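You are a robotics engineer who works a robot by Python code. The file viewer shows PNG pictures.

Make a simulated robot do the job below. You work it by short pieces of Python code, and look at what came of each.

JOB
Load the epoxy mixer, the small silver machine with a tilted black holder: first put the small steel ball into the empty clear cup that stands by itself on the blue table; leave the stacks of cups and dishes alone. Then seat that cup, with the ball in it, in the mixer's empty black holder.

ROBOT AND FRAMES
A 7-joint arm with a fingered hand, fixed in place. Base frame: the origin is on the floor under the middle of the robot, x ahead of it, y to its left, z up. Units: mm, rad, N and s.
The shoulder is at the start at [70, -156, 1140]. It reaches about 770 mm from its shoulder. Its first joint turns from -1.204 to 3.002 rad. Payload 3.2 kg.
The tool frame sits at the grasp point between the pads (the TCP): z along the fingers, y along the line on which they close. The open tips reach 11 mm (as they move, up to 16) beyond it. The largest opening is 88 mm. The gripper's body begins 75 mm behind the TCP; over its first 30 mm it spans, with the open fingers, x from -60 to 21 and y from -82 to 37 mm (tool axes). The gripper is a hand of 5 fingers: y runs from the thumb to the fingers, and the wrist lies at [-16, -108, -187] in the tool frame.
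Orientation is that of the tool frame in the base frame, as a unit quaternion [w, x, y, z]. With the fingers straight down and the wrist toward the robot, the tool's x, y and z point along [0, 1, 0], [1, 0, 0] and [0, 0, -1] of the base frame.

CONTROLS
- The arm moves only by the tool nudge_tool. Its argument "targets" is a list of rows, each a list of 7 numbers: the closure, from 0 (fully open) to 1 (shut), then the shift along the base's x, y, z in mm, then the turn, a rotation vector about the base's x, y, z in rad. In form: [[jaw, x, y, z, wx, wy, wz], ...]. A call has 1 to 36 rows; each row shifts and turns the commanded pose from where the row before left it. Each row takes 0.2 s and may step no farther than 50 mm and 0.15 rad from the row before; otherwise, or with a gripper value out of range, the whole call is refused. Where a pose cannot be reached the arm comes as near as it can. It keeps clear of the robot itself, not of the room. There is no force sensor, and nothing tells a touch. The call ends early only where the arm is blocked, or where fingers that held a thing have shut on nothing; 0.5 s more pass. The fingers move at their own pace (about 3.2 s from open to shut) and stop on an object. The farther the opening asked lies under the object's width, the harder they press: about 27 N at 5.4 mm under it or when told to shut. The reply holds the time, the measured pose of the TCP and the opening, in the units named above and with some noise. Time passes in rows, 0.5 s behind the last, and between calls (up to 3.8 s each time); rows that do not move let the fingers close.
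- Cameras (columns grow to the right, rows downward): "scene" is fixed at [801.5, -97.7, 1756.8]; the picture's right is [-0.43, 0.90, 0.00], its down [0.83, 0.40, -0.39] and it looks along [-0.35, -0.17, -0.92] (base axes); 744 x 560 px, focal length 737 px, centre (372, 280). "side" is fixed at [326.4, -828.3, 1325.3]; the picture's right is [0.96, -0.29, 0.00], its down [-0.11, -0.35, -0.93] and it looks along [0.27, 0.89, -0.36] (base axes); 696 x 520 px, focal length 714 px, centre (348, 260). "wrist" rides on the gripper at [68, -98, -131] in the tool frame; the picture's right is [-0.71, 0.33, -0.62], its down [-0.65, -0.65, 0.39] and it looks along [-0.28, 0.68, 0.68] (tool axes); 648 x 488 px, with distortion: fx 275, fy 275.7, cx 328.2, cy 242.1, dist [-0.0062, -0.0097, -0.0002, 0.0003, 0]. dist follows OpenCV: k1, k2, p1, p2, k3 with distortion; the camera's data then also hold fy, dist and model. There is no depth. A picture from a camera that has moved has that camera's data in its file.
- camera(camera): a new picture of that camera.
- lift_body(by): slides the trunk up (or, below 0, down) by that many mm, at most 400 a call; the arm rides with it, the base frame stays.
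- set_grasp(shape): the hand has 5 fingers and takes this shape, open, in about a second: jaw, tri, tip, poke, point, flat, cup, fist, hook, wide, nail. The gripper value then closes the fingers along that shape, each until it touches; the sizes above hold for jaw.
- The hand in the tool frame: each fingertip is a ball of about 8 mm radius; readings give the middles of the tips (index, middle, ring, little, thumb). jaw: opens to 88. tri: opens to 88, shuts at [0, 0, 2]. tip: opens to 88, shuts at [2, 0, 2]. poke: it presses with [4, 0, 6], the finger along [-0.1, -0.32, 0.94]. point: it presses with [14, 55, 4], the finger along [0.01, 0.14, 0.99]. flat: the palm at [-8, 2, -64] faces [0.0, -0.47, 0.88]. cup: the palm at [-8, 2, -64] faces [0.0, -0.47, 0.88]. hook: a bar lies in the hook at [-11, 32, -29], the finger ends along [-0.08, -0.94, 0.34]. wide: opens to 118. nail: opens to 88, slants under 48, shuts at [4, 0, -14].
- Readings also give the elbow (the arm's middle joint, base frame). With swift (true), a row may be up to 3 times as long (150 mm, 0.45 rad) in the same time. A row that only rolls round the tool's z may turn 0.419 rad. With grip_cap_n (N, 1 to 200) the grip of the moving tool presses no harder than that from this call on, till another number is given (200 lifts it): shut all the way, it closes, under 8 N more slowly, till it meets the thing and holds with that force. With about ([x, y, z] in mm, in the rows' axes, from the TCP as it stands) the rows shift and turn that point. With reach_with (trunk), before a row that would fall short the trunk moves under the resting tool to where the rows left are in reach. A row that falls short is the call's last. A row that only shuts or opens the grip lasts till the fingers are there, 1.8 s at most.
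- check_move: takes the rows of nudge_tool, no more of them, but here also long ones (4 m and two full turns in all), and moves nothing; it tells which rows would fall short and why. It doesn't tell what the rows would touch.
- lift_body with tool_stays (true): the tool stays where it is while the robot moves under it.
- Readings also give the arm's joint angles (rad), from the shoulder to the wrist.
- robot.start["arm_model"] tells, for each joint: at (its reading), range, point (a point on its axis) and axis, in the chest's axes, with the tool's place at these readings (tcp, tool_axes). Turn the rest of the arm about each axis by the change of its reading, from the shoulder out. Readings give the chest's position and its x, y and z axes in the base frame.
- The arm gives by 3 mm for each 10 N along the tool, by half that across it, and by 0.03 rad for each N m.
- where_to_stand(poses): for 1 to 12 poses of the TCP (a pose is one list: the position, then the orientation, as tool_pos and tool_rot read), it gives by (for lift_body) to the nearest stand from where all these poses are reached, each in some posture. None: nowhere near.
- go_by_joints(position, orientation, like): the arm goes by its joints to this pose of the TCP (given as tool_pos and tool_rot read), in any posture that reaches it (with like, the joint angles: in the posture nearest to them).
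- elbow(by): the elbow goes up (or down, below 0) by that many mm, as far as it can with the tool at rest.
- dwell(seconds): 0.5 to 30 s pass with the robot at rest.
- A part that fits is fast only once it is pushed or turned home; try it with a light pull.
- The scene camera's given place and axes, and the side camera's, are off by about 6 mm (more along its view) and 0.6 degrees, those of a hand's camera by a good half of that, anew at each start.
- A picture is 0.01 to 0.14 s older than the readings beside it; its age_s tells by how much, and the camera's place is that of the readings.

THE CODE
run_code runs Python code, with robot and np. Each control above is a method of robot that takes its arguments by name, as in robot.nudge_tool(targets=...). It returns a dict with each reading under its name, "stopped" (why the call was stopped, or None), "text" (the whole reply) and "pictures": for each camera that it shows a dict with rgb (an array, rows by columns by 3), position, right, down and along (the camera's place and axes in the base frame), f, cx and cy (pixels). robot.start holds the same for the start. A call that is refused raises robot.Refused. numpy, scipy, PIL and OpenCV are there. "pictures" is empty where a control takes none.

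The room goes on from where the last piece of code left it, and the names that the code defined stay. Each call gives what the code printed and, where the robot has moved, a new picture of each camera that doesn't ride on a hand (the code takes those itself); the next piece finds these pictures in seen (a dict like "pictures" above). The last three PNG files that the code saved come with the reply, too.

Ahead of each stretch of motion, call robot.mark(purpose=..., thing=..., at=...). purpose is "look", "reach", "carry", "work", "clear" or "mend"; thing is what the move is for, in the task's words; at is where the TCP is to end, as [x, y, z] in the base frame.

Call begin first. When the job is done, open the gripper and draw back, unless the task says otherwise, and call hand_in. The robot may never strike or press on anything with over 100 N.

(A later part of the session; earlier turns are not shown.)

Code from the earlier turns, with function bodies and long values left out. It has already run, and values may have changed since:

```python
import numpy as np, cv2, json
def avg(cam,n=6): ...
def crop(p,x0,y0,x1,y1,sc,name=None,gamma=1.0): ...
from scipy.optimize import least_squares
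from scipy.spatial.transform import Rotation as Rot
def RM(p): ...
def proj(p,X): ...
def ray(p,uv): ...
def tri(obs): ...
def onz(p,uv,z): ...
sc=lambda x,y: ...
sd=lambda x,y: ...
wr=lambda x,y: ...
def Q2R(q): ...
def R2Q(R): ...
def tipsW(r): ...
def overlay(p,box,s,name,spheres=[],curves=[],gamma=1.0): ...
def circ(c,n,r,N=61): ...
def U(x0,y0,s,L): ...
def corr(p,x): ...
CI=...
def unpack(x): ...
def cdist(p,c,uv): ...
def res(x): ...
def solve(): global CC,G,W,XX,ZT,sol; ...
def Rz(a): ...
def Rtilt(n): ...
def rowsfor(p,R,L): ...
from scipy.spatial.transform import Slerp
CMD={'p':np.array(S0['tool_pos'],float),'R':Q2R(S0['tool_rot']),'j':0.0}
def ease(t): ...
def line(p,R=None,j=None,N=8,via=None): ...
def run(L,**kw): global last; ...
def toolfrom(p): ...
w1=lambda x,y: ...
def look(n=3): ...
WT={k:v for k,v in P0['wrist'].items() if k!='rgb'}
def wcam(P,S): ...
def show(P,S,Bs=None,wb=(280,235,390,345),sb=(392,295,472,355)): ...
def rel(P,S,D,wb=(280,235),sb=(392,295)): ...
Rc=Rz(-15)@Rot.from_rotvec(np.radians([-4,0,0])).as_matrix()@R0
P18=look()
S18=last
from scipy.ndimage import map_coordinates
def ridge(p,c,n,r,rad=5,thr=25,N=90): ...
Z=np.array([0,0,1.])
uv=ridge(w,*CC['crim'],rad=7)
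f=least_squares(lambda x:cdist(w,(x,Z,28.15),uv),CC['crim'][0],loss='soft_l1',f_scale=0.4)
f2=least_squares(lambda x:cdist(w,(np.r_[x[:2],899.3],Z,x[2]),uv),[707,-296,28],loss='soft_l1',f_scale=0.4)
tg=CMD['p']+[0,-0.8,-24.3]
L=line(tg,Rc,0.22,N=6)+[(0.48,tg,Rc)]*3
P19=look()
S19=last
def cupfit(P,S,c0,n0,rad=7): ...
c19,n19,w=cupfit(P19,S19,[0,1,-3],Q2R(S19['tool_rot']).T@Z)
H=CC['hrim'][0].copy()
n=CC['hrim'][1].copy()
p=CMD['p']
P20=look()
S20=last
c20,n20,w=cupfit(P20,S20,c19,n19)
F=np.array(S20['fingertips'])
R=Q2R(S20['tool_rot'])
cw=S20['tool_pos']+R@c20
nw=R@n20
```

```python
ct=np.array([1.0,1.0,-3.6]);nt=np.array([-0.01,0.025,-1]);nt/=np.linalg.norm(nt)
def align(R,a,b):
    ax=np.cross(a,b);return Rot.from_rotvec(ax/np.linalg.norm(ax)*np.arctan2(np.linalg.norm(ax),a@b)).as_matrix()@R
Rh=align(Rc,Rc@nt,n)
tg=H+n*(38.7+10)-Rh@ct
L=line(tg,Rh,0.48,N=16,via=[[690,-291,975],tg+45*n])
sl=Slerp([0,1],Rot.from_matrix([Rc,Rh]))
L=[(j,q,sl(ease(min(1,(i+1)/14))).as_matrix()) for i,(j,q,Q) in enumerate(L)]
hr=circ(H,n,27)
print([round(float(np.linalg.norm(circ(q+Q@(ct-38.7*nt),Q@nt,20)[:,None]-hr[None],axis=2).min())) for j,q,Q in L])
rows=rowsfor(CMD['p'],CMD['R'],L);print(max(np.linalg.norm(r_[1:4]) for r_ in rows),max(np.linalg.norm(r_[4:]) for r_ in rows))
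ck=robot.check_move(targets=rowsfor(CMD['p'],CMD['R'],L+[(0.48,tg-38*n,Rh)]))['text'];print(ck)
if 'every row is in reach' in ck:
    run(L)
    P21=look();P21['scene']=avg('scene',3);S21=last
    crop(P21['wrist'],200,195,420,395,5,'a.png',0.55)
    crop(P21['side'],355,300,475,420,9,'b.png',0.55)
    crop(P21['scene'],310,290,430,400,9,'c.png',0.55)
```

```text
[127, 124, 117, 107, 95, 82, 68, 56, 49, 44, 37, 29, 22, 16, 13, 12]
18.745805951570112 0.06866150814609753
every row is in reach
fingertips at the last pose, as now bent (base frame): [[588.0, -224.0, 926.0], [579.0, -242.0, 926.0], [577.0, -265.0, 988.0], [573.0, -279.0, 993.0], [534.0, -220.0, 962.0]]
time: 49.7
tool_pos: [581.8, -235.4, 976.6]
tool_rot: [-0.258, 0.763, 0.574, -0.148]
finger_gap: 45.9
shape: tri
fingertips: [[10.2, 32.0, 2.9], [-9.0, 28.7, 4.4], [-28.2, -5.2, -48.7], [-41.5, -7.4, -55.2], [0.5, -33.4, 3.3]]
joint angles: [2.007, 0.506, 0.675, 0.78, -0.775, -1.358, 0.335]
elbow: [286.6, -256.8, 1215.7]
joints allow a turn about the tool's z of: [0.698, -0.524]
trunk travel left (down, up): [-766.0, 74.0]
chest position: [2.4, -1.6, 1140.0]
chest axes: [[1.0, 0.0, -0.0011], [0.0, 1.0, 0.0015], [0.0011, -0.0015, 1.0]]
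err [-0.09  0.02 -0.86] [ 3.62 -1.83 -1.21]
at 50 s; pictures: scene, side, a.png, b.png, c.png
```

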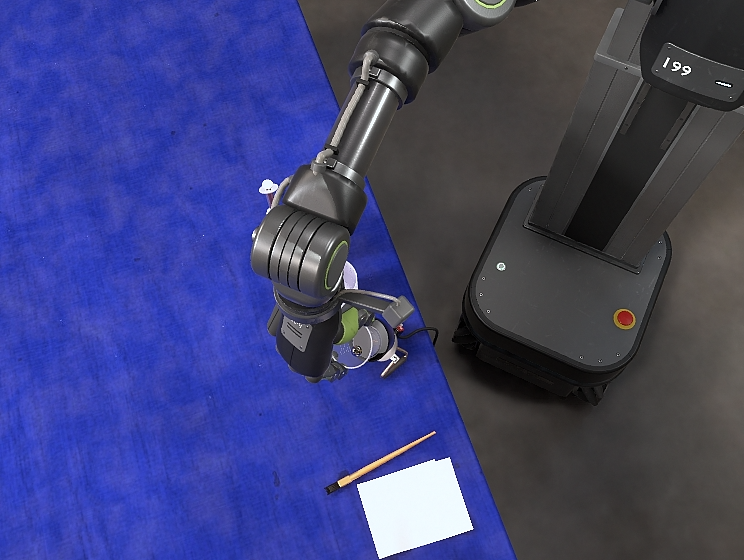

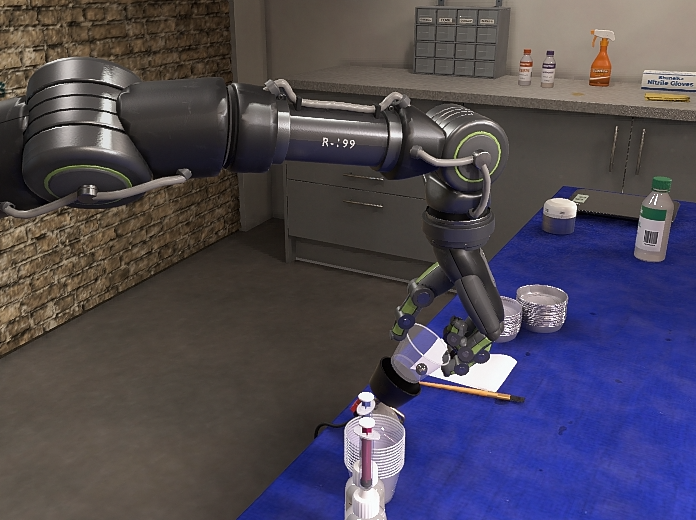

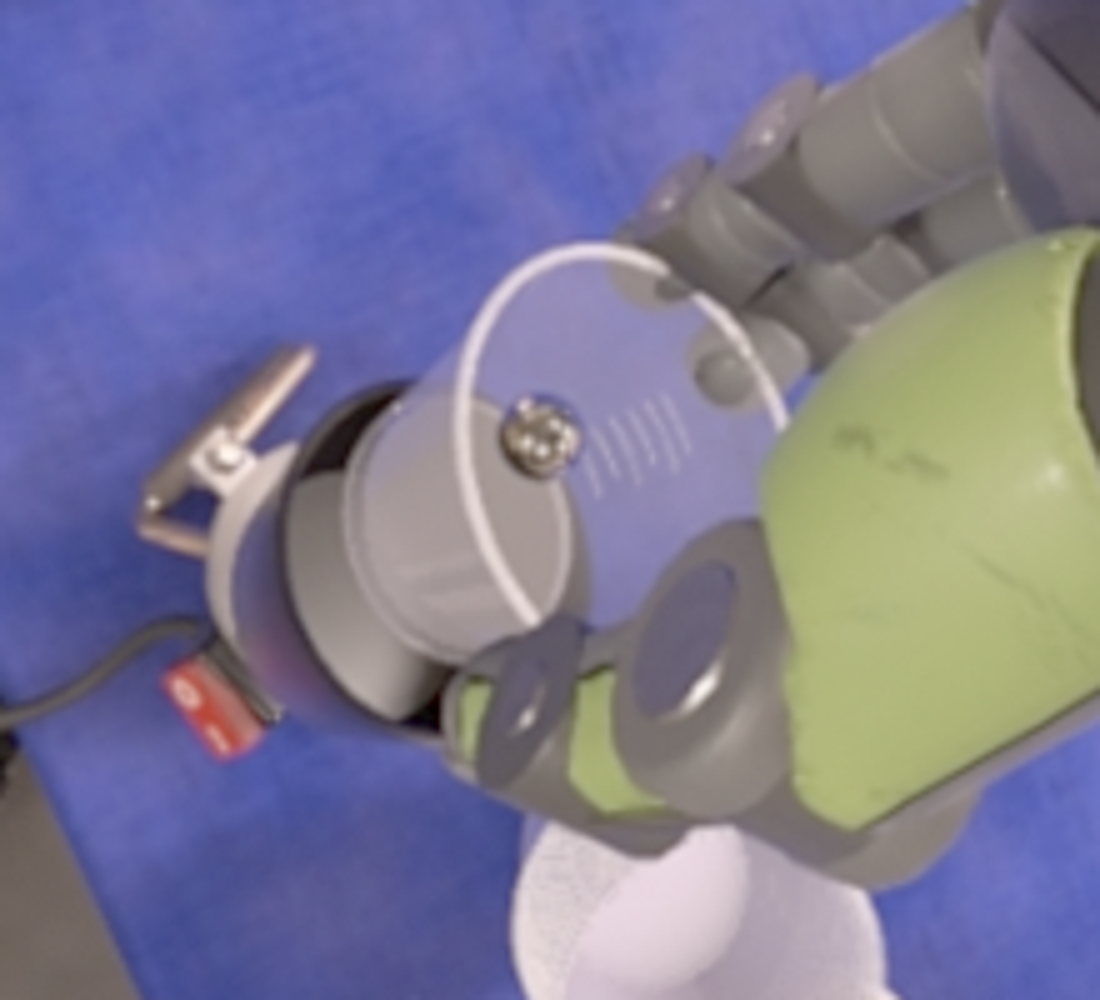

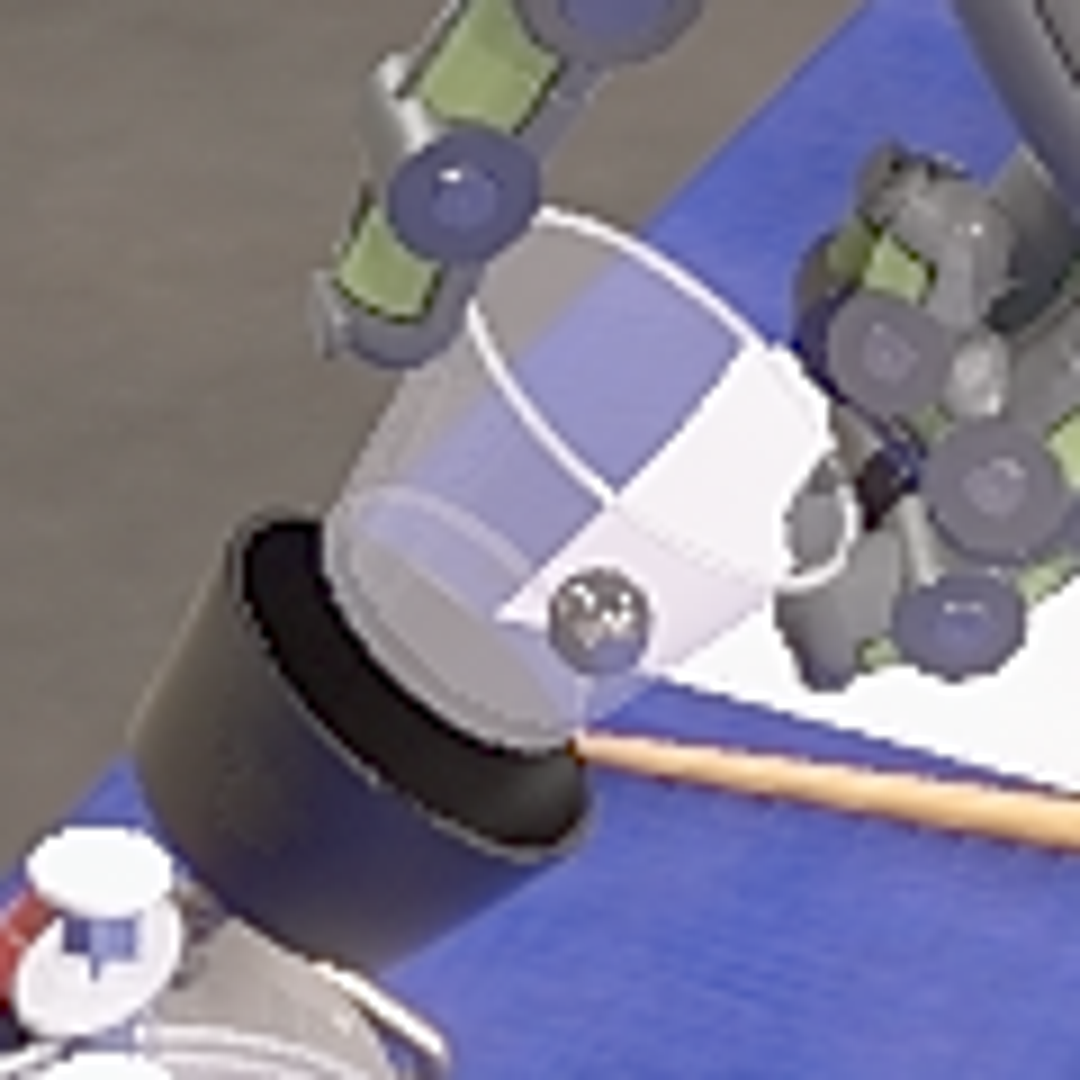

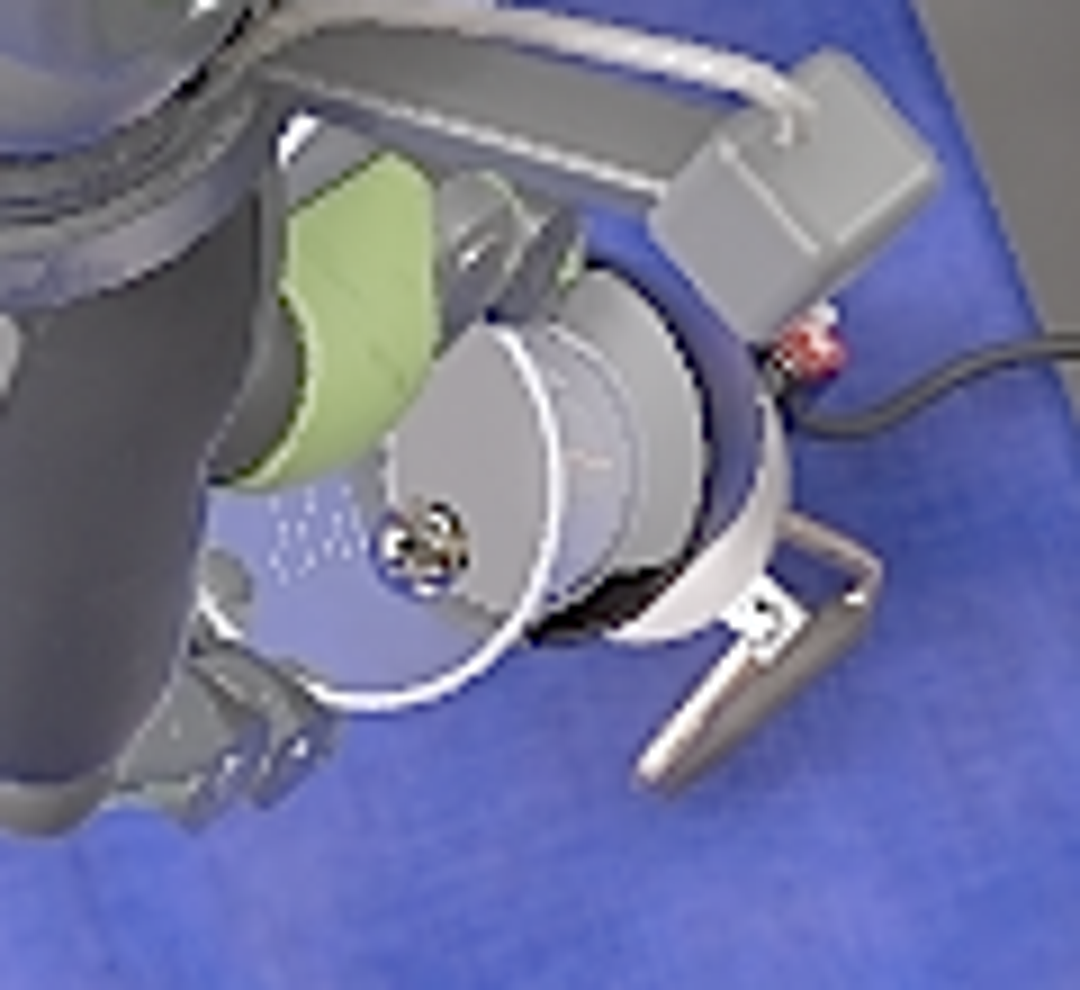

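```python
A=lambda L:U(200,195,5,L);Bq=lambda L:U(355,300,9,L);Cq=lambda L:U(310,290,9,L)
c21,n21,w=cupfit(P21,S21,c20,n20)
OB={'crim':{'w':ridge(w,c21,n21,28.1,rad=2),'side':Bq([(545,213),(640,250),(750,335),(473,320),(530,415),(600,492),(700,560),(800,583),(838,560),(850,515)]),'scene':Cq([(505,333),(545,410),(558,500),(535,600),(470,672),(380,703),(310,690),(215,618)])},
'cbot':{'w':A([(345,500),(362,580),(400,633),(450,662),(360,440)]),'side':Bq([(325,545),(350,615),(420,695),(480,738),(540,752),(400,483),(480,515)]),'scene':Cq([(637,470),(625,545),(585,590),(610,370),(560,323)])},
'hrim':{'w':A([(405,384),(350,405),(300,462),(283,540),(297,620),(340,690),(400,727),(440,735),(585,570)]),'side':CI['hrim']['side'],'scene':CI['hrim']['scene'],'w0':CI['hrim']['wrist']},
'hbot':{'w':A([(232,600),(243,540),(245,660),(285,712)]),'side':CI['hbot']['side'],'scene':CI['hbot']['scene'],'w0':CI['hbot']['wrist']},
'hfloor':{'w':A([(305,474),(340,470),(420,703),(445,672)]),'scene':CI['hfloor']['scene']}}
def nvec(a): az,tl=np.array(a)*.01;return np.array([np.sin(tl)*np.cos(az),np.sin(tl)*np.sin(az),np.cos(tl)])
w21=wcam(P21,S21)
def un2(x):
    c=x[:3];nc=nvec(x[3:5]);h=x[5:8];nh=nvec(x[8:10])
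    return {'crim':(c,nc,x[10]),'cbot':(c-x[11]*nc,nc,x[12]),'hrim':(h,nh,x[13]),'hbot':(h-x[14]*nh,nh,x[15]),'hfloor':(h-x[16]*nh,nh,x[17])},{'w':corr(w21,x[18:24]),'w0':corr(W['wrist'],x[24:30]),'side':W['side'],'scene':W['scene']}
def r2(x):
    C_,V_=un2(x);r=[x[18:21]/4,x[21:24]/2,x[24:27]/3,x[27:30]/1.5,[(x[11]-38.7)/0.4]]
    for k,v in OB.items():
        for c,uv in v.items(): r.append(cdist(V_[c],C_[k],uv)/0.45)
    return np.concatenate(r)
x0=np.r_[H+48.7*n,-41,63,H,-41,63,28,38.7,19.7,26,26.4,21,25,20.3,np.zeros(12)]
f=least_squares(r2,x0,loss='soft_l1');C2,V2=un2(f.x);print(f.x,np.std(f.fun));print(np.sqrt(np.diag(np.linalg.inv(f.jac.T@f.jac))))
h,nh,_=C2['hrim'];c,nc,_=C2['crim']
print('holder az/tilt',np.degrees(f.x[8:10]*.01),'cup',np.degrees(f.x[3:5]*.01),'angle',np.degrees(np.arccos(nh@nc)))
for k in ['crim','cbot']:
    d=C2[k][0]-h;print(k,d@nh,d-(d@nh)*nh)
print('cup in tool',Q2R(S21['tool_rot']).T@(c-S21['tool_pos']))
cur=[circ(*v) for v in C2.values()]
overlay(V2['w'],(220,230,380,360),7,'a.png',[],cur,gamma=0.55)
overlay(corr(P21['side'],G['side']),(355,310,465,420),9,'b.png',[],cur,gamma=0.55)
```

```text
cup in tool [ 0.34  1.36 -1.29] [-0.06  0.01 -1.  ] 54 0.09837050104711731
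[ 583.59 -234.7   979.5   -52.56   61.    558.5  -224.1   940.62  -41.08   62.61   27.47   38.42   19.47   25.93   26.43   21.2    26.79   20.5
   -0.6    -0.35   -0.56   -0.02    0.35   -0.14    0.08   -0.22   -0.52   -0.02   -0.12   -0.49] 0.6553972662024691
[0.16 0.22 0.25 0.93 0.58 0.13 0.16 0.2  0.92 0.73 0.15 0.38 0.31 0.11 0.44 0.37 1.27 0.36 3.4  3.21 3.58 0.63 0.65 0.82 2.37 2.53 2.82 0.96 1.13
 1.37]
holder az/tilt [-23.53  35.88] cup [-30.11  34.95] angle 3.9215269722366255
crim 47.47504500975978 [-0.41  0.5   0.42]
cbot 9.148437319542033 [ 1.14  2.58 -0.01]
cup in tool [ 1.4  -0.35 -3.17]
at 50 s; pictures: a.png, b.png
```

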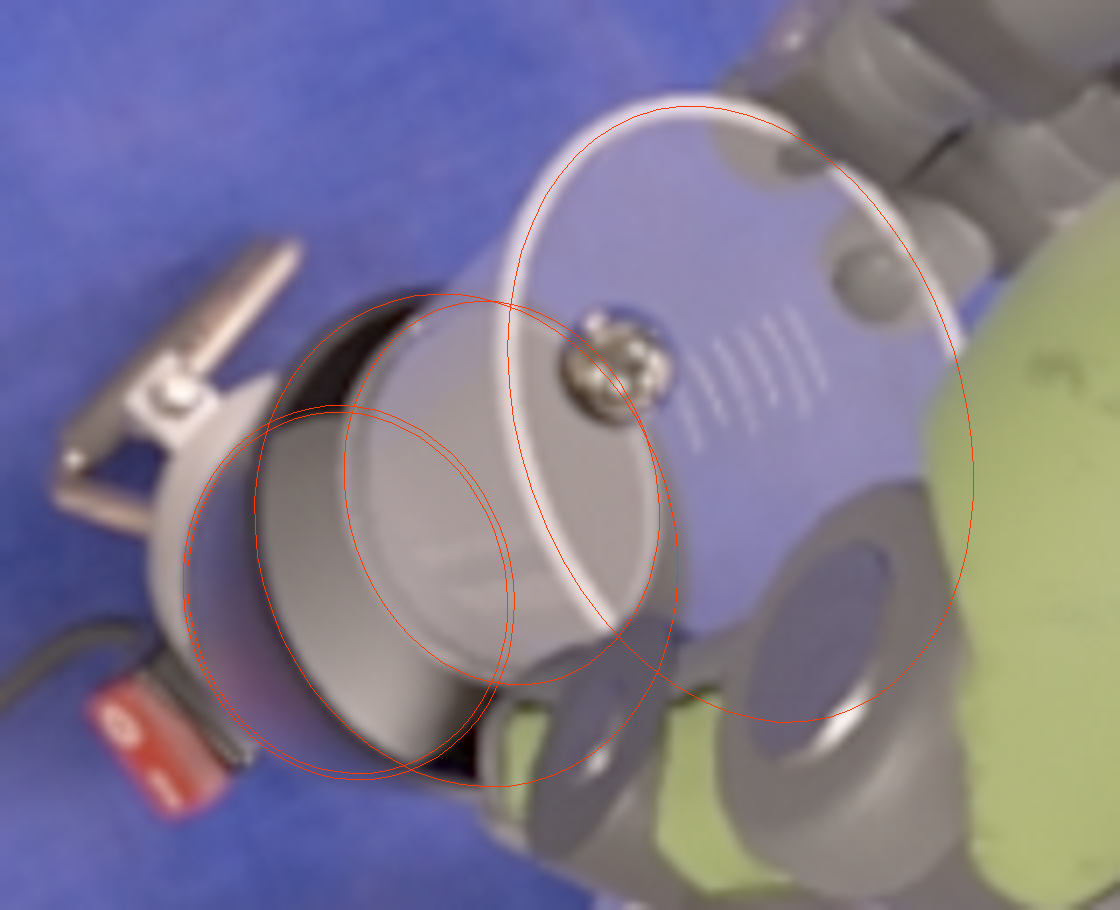

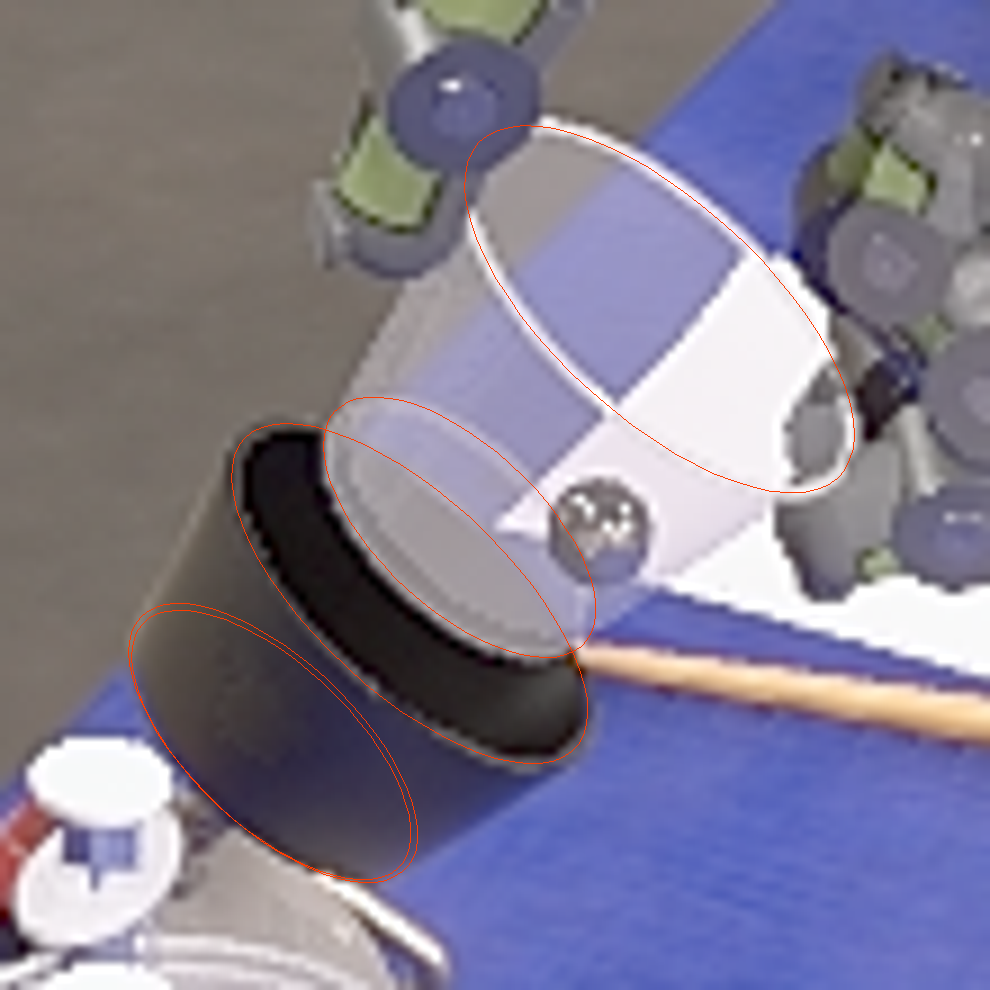

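```python
dR=align(np.eye(3),nc,nh);Rf=dR@Rh
off=c-np.array(S21['tool_pos'])
p0=CMD['p'].copy();cend=h+nh*(38.4-23.0);dc=cend-c;ax=(dc@nh)*nh;lat=dc-ax
rv=Rot.from_matrix(dR).as_rotvec();L=[]
for i in range(1,11):
    a=ease(i/10);b=ease(min(1,i/5));Q=Rot.from_rotvec(rv*b).as_matrix()
    L.append((0.48,p0+off+a*ax+b*lat-Q@off,Q@Rh))
robot.mark(purpose='carry',thing="clear cup with the ball, into the mixer's black holder",at=[float(v) for v in L[-1][1]-2*nh])
run(L)
def check(S,c0,n0):
    P=look();P['scene']=avg('scene',3)
    Vv={'w':wcam(P,S),'side':corr(P['side'],G['side']),'scene':corr(P['scene'],G['scene'])}
    x=np.r_[c0,100*np.arctan2(n0[1],n0[0]),100*np.arccos(n0[2]),0,0,0]
    for rd in [4,2]:
        uv={k:ridge(v,x[:3]+(x[5:] if k=='w' else 0),nvec(x[3:5]),27.55,rad=rd,thr=35) for k,v in Vv.items()}
        x=least_squares(lambda x:np.concatenate([cdist(Vv[k],(x[:3]+(x[5:] if k=='w' else 0),nvec(x[3:5]),27.55),u) for k,u in uv.items() if len(u)]+[x[5:]*0.3]),x,loss='cauchy',f_scale=0.5).x
    d=x[:3]-h;print({k:len(u) for k,u in uv.items()},'rim above holder rim',d@nh,'lateral',d-(d@nh)*nh,'angle',np.degrees(np.arccos(nvec(x[3:5])@nh)),np.degrees(x[3:5]*.01),x[5:])
    cur=[circ(x[:3],nvec(x[3:5]),27.55),circ(*C2['hrim']),circ(*C2['hbot'])]
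    crop(P['wrist'],200,195,420,395,5,'a.png',0.55)
    overlay(Vv['side'],(350,320,450,420),10,'b.png',[],cur,gamma=0.55)
    overlay(Vv['scene'],(320,295,420,385),10,'c.png',[],cur,gamma=0.55)
    return P,x
S22=last;P22,x22=check(S22,cend,nh)
```

```text
time: 51.9
tool_pos: [563.9, -231.0, 951.4]
tool_rot: [-0.249, 0.755, 0.58, -0.177]
finger_gap: 47.8
shape: tri
fingertips: [[9.1, 31.4, 3.2], [-10.1, 28.6, 3.0], [-28.0, -4.6, -51.6], [-41.8, -6.4, -56.1], [0.3, -32.1, 2.2]]
joint angles: [2.04, 0.531, 0.63, 0.939, -0.812, -1.295, 0.38]
elbow: [278.3, -267.2, 1221.6]
joints allow a turn about the tool's z of: [0.873, -0.698]
trunk travel left (down, up): [-766.0, 74.0]
chest position: [2.4, -1.6, 1140.0]
chest axes: [[1.0, 0.0, -0.0011], [0.0, 1.0, 0.0015], [0.0011, -0.0015, 1.0]]
err [-1.09 -2.39  0.25] [ 3.73 -7.42 -3.68]
{'w': 50, 'side': 60, 'scene': 36} rim above holder rim 16.36898903995947 lateral [-0.6   0.23  0.47] angle 0.6546304985984136 [-23.6   36.53] [ 0.28 -2.29  0.74]
at 52 s; pictures: scene, side, a.png, b.png, c.png
```

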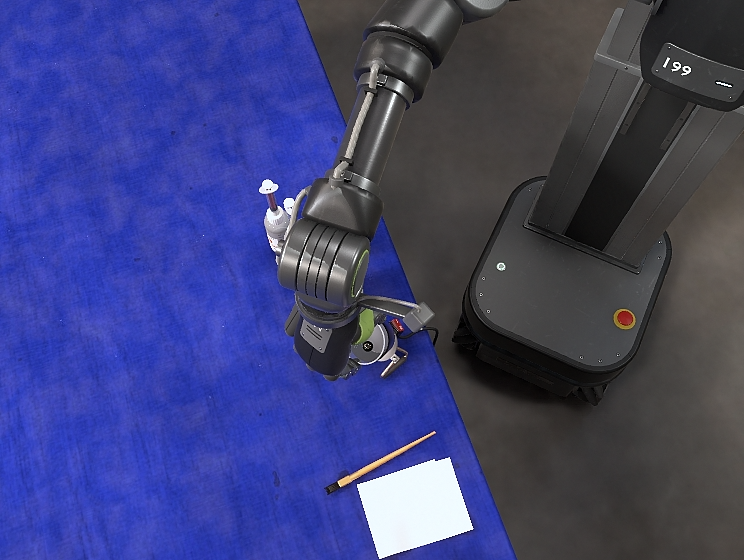

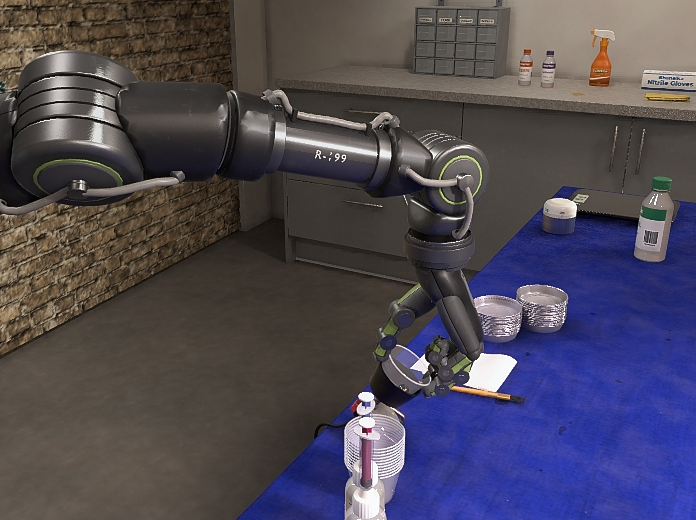

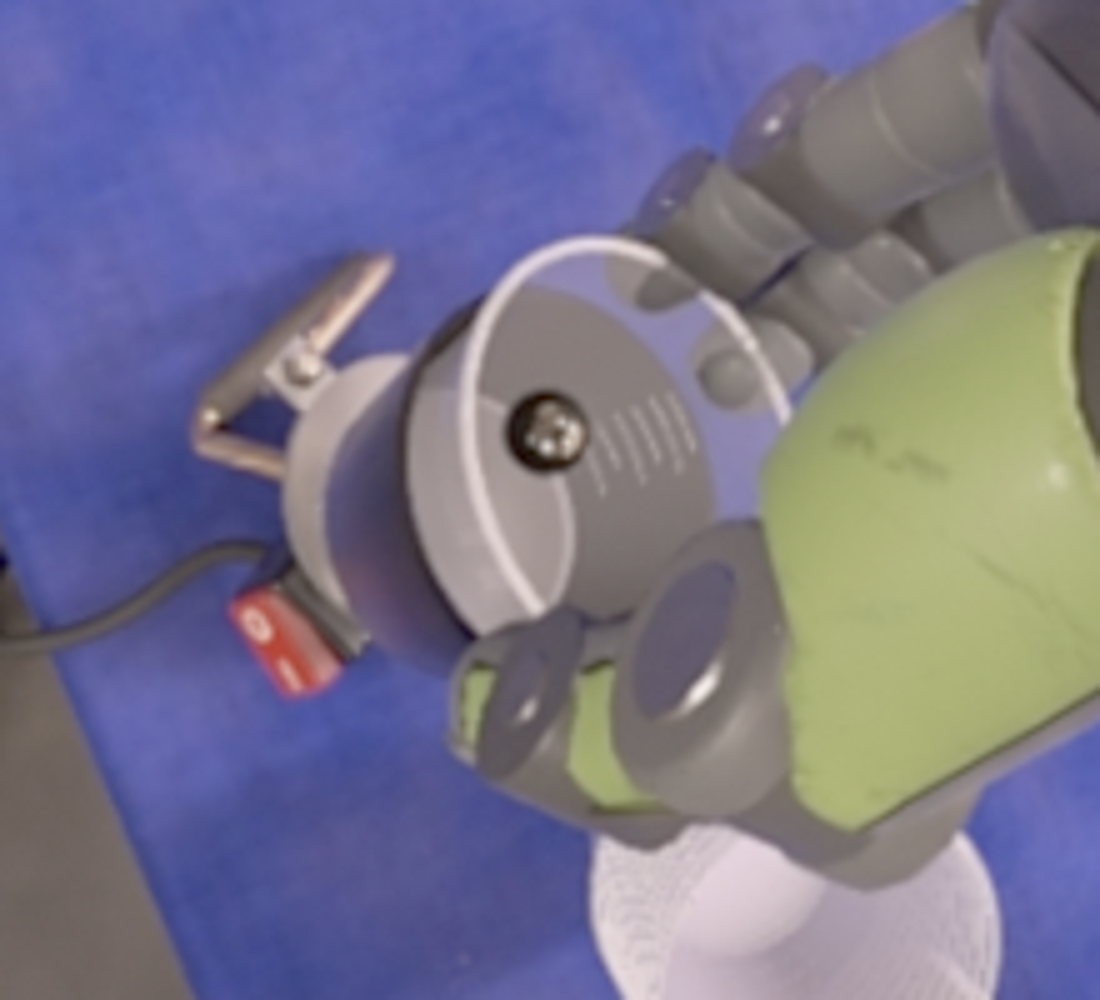

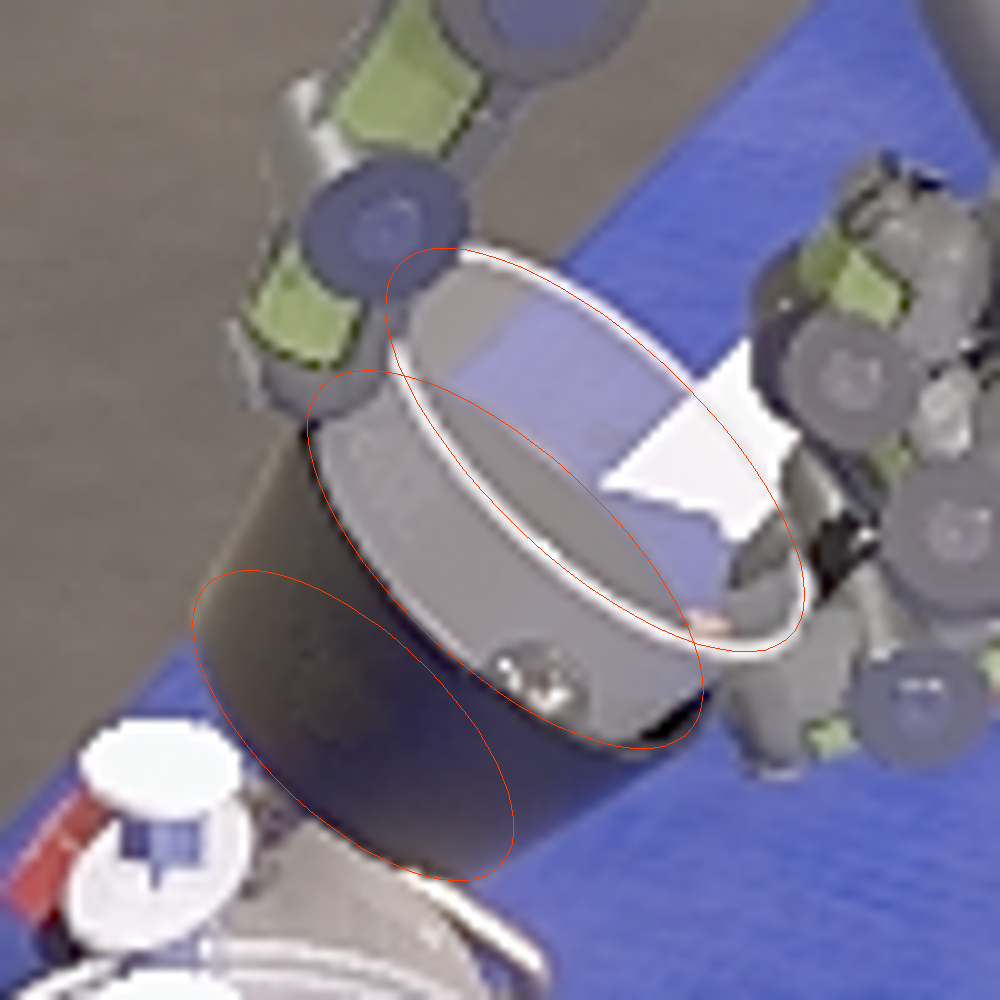

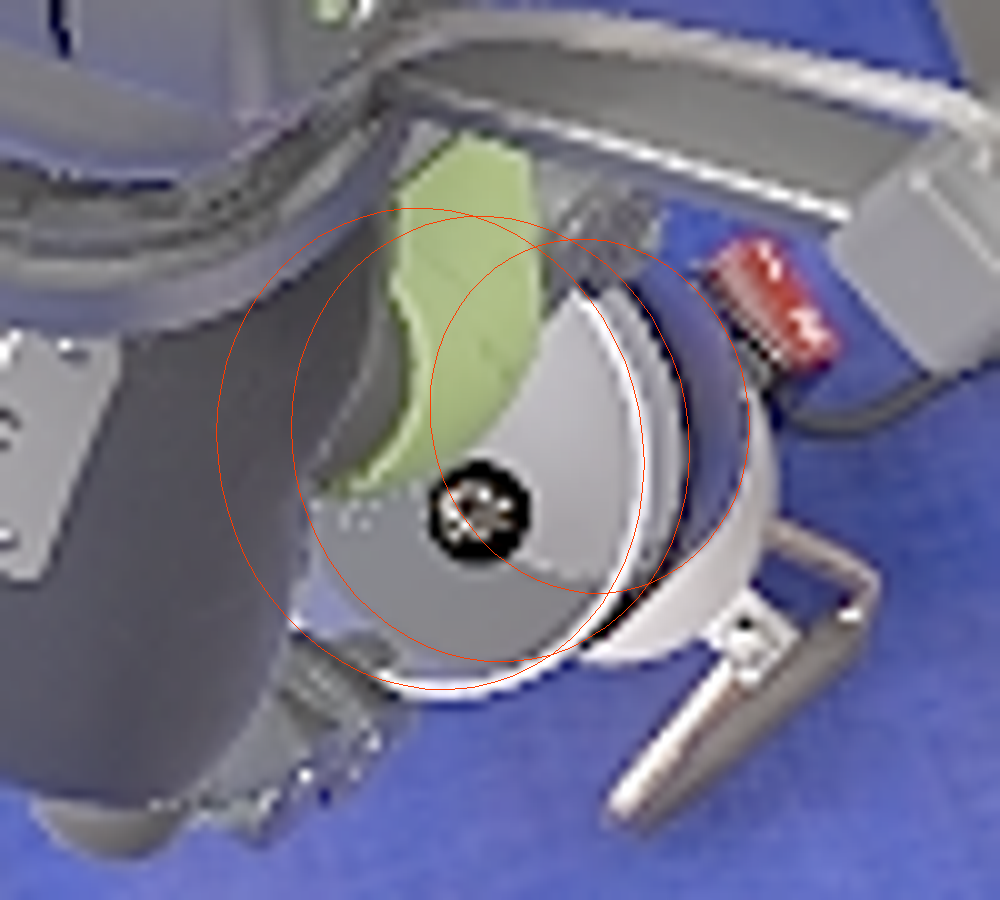

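```python
p=CMD['p'];d=-3.4*nh+np.array([0.35,-0.1,-0.3])
robot.mark(purpose='work',thing="clear cup, home in the mixer's black holder",at=[float(v) for v in p+d])
run([(0.48,p+d*a,CMD['R']) for a in [0.35,0.75,1.0]])
S23=last;P23,x23=check(S23,x22[:3]+d,nh)
for P,S in [(P22,S22),(P23,S23)]: cupfit(P,S,c21,n21)
```

```text
time: 53.0
tool_pos: [563.8, -230.0, 948.8]
tool_rot: [-0.249, 0.755, 0.58, -0.176]
finger_gap: 47.9
shape: tri
fingertips: [[9.1, 31.4, 3.2], [-10.1, 28.6, 3.0], [-28.0, -4.6, -51.6], [-41.8, -6.4, -56.1], [-0.2, -32.6, 2.4]]
joint angles: [2.042, 0.532, 0.627, 0.951, -0.813, -1.285, 0.386]
elbow: [276.8, -268.0, 1221.0]
joints allow a turn about the tool's z of: [0.873, -0.698]
trunk travel left (down, up): [-766.0, 74.0]
chest position: [2.3, -1.6, 1140.0]
chest axes: [[1.0, 0.0, -0.0011], [0.0, 1.0, 0.0015], [0.0011, -0.0015, 1.0]]
err [ 0.29 -2.09  0.7 ] [ 4.89 -8.93 -4.18]
{'w': 50, 'side': 62, 'scene': 35} rim above holder rim 13.870245420533996 lateral [0.15 0.41 0.02] angle 1.1187516651894303 [-22.17  36.65] [ 1.   -2.2   1.42]
cup in tool [ 0.56  2.03 -2.12] [-0.06  0.01 -1.  ] 52 0.07138502441679753
cup in tool [ 0.58  1.51 -3.28] [-0.04  0.02 -1.  ] 49 0.07519040702917938
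at 53 s; pictures: scene, side, a.png, b.png, c.png
```

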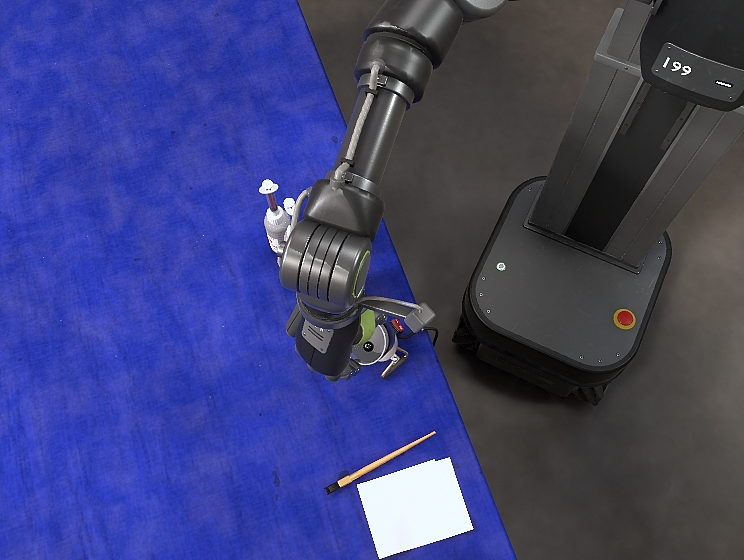

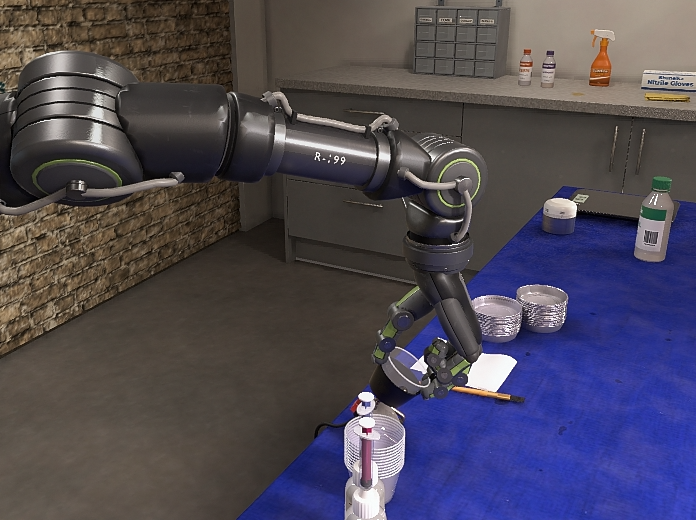

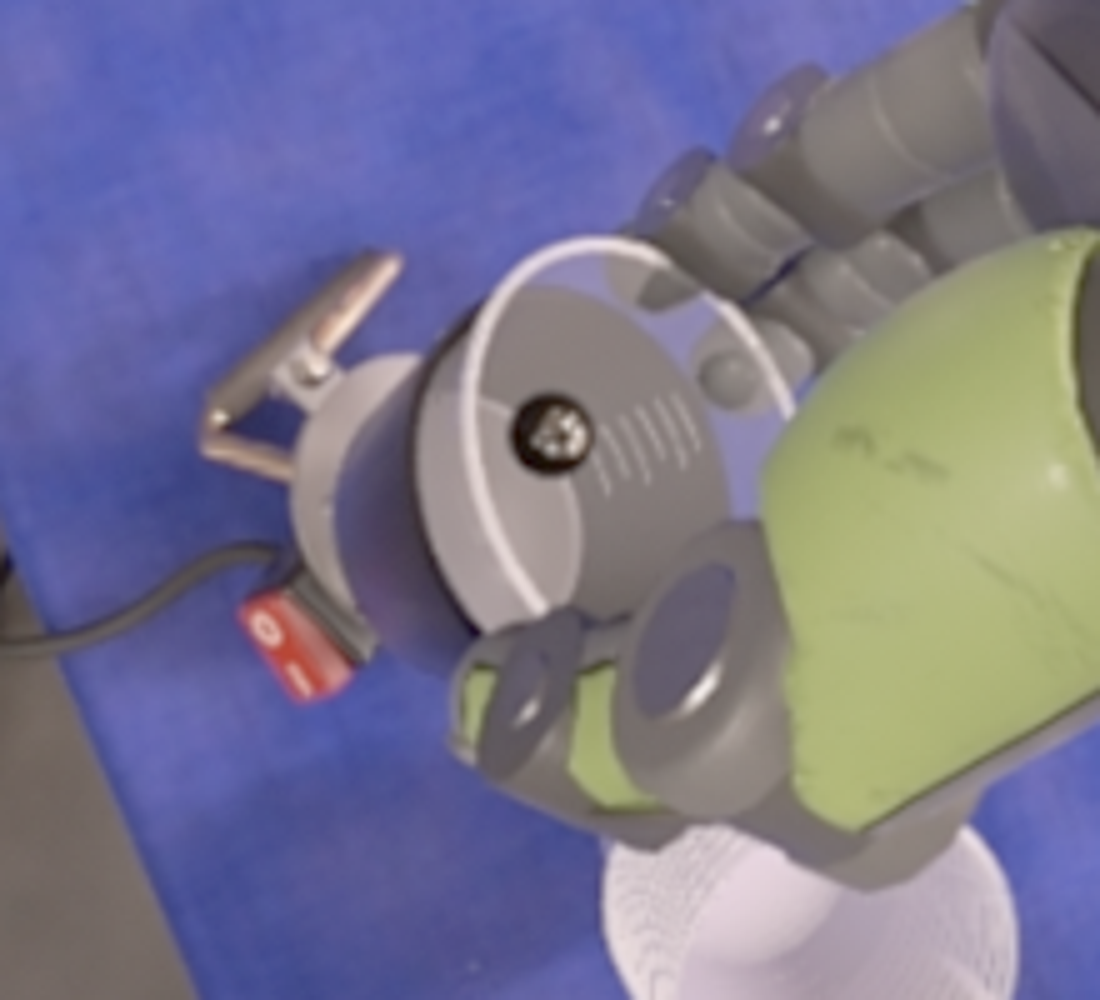

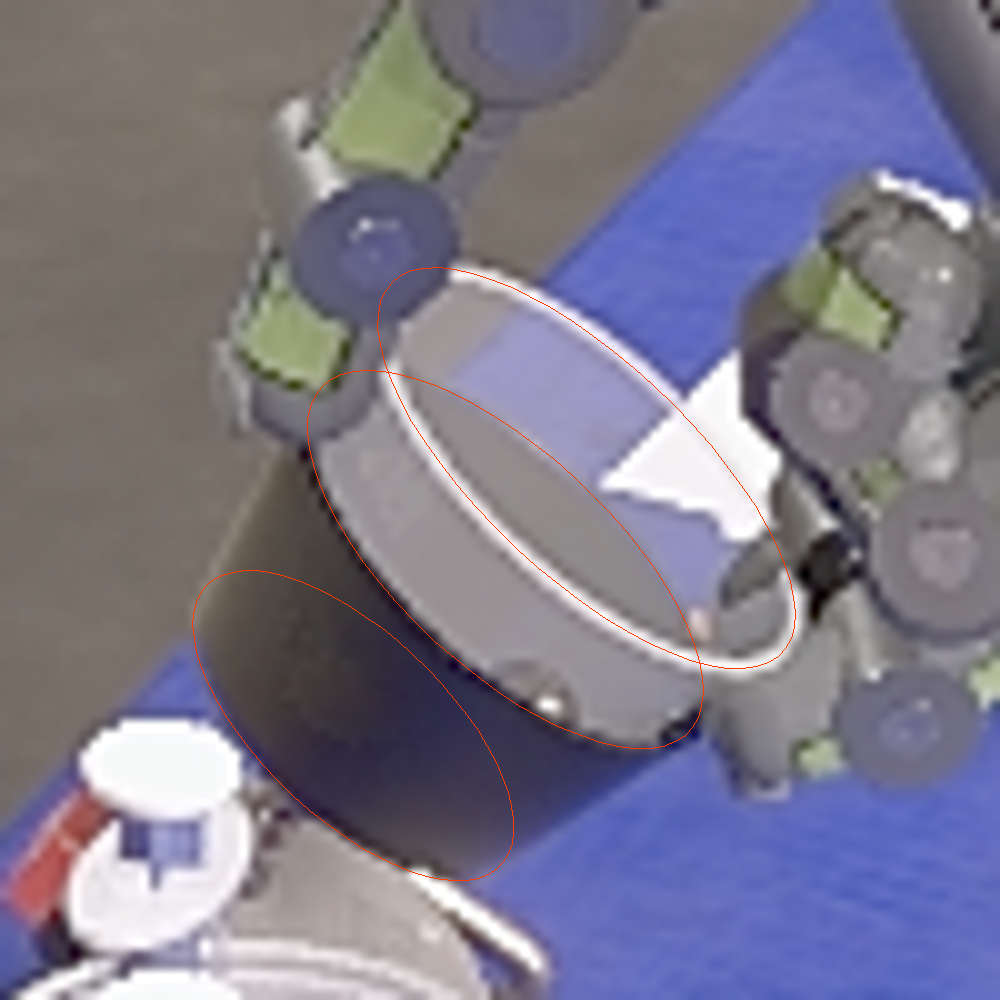

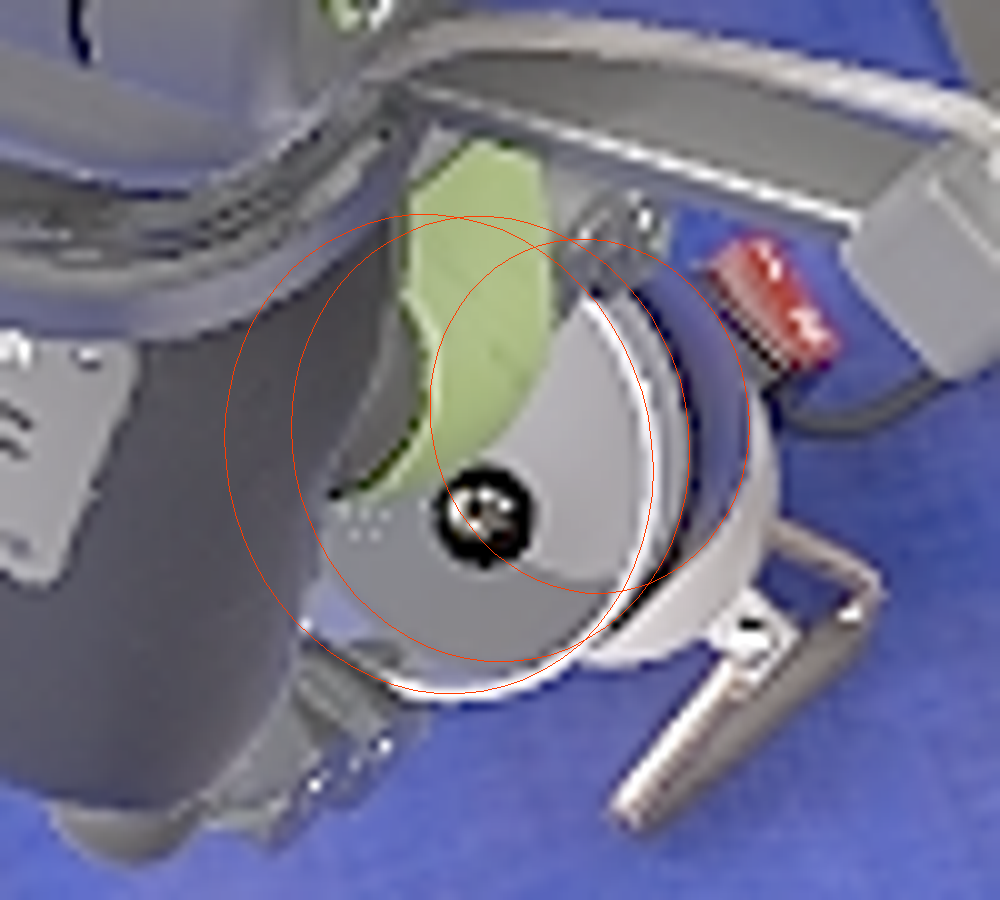

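```python
p=CMD['p'].copy();R=CMD['R'];end=p+nh*85+np.array([0,0,25])
robot.mark(purpose='clear',thing='clear cup in the holder',at=[float(v) for v in end])
L=[(0.22,p,R)]
for i in range(1,10):
    t=ease(i/9);L.append((max(0,0.22-0.055*i),p+nh*85*t+np.array([0,0,25])*t*t,R))
ck=robot.check_move(targets=rowsfor(p,R,L))['text'];print(ck)
if 'every row is in reach' in ck:
    run(L)
    S24=last;P24,x24=check(S24,x23[:3],nh)
    crop(P24['wrist'],150,230,350,410,5,'a.png',0.6)
```

```text
would fall short: row 7, 8, 9 (row 7: the arm is stretched; short by 10.0 mm and 0.0 rad; no clear posture reaches the last pose from here; it does with the tool turned by [0.192, -0.436, -0.227] rad about the base axes; with reach_with the robot looks for a place from which the rows are in reach)
fingertips at the last pose, as now bent (base frame): [[634.0, -245.0, 1021.0], [627.0, -264.0, 1021.0], [627.0, -284.0, 1085.0], [624.0, -297.0, 1089.0], [583.0, -242.0, 1058.0]]
at 53 s; pictures: scene, side
```

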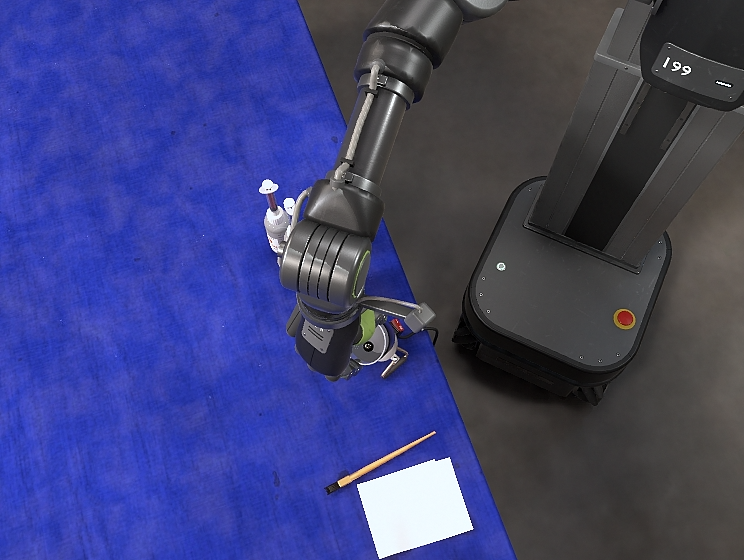

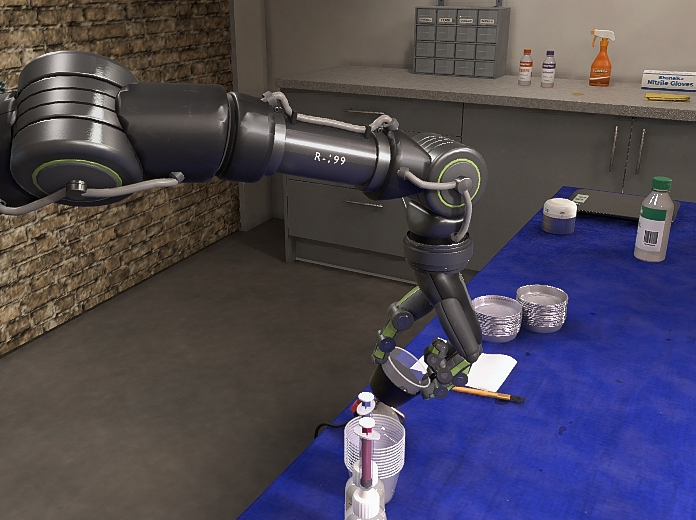

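```python
end=np.array([590,-235,1060.]);sl=Slerp([0,1],Rot.from_matrix([R,Rc]))
L=[(0.22,p,R)]
for i in range(1,12):
    t=ease(i/11);q=(1-t)**2*p+2*t*(1-t)*(p+60*nh)+t*t*end
    L.append((max(0,0.22-0.055*i),q,sl(0.75*max(0,(t-0.15)/0.85)).as_matrix()))
rim=circ(x23[:3],nh,28.5)
print([round(float(np.linalg.norm((q+np.array([[9,a,1],[-9,a,3],[0,-a,2]])@Q.T)[:,None]-rim[None],axis=2).min()-8)) for j,q,Q in L for a in [44*(1-j)+6]])
ck=robot.check_move(targets=rowsfor(p,R,L))['text'];print(ck)
if 'every row is in reach' in ck:
    robot.mark(purpose='clear',thing='clear cup in the holder',at=[float(v) for v in end])
    run(L)
    S24=last;P24,x24=check(S24,x23[:3],nh)
    u,v=proj(wcam(P24,S24),h)[0].astype(int)
    crop(P24['wrist'],u-80,v-70,u+80,v+70,6,'a.png',0.6)
```

```text
[5, 6, 9, 16, 26, 37, 49, 62, 73, 82, 87, 89]
every row is in reach
fingertips at the last pose, as now bent (base frame): [[621.0, -234.0, 1051.0], [614.0, -253.0, 1052.0], [587.0, -262.0, 1112.0], [582.0, -275.0, 1117.0], [559.0, -228.0, 1062.0]]
time: 57.0
tool_pos: [588.4, -234.9, 1059.5]
tool_rot: [-0.048, 0.791, 0.607, -0.064]
finger_gap: 87.9
shape: tri
fingertips: [[10.3, 49.6, -0.9], [-9.9, 50.8, 4.6], [-28.3, -3.8, -46.6], [-41.9, -7.1, -52.6], [0.0, -52.0, 2.1]]
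joint angles: [2.501, 0.613, 0.503, 1.382, -1.115, -1.009, 0.658]
elbow: [217.1, -289.1, 1293.1]
joints allow a turn about the tool's z of: [1.396, -1.222]
trunk travel left (down, up): [-766.0, 74.0]
chest position: [2.0, -1.5, 1139.9]
chest axes: [[1.0, 0.0, -0.0008], [0.0, 1.0, 0.0014], [0.0008, -0.0014, 1.0]]
err [-1.6  0.1 -0.5] [ 4.67 -3.92 -1.02]
{'w': 90, 'side': 68, 'scene': 75} rim above holder rim 13.942993805559405 lateral [ 0.55  0.16 -0.32] angle 0.7579129489545606 [-22.24  35.89] [-1.52  1.08  2.39]
at 57 s; pictures: scene, side, b.png, c.png, a.png
```

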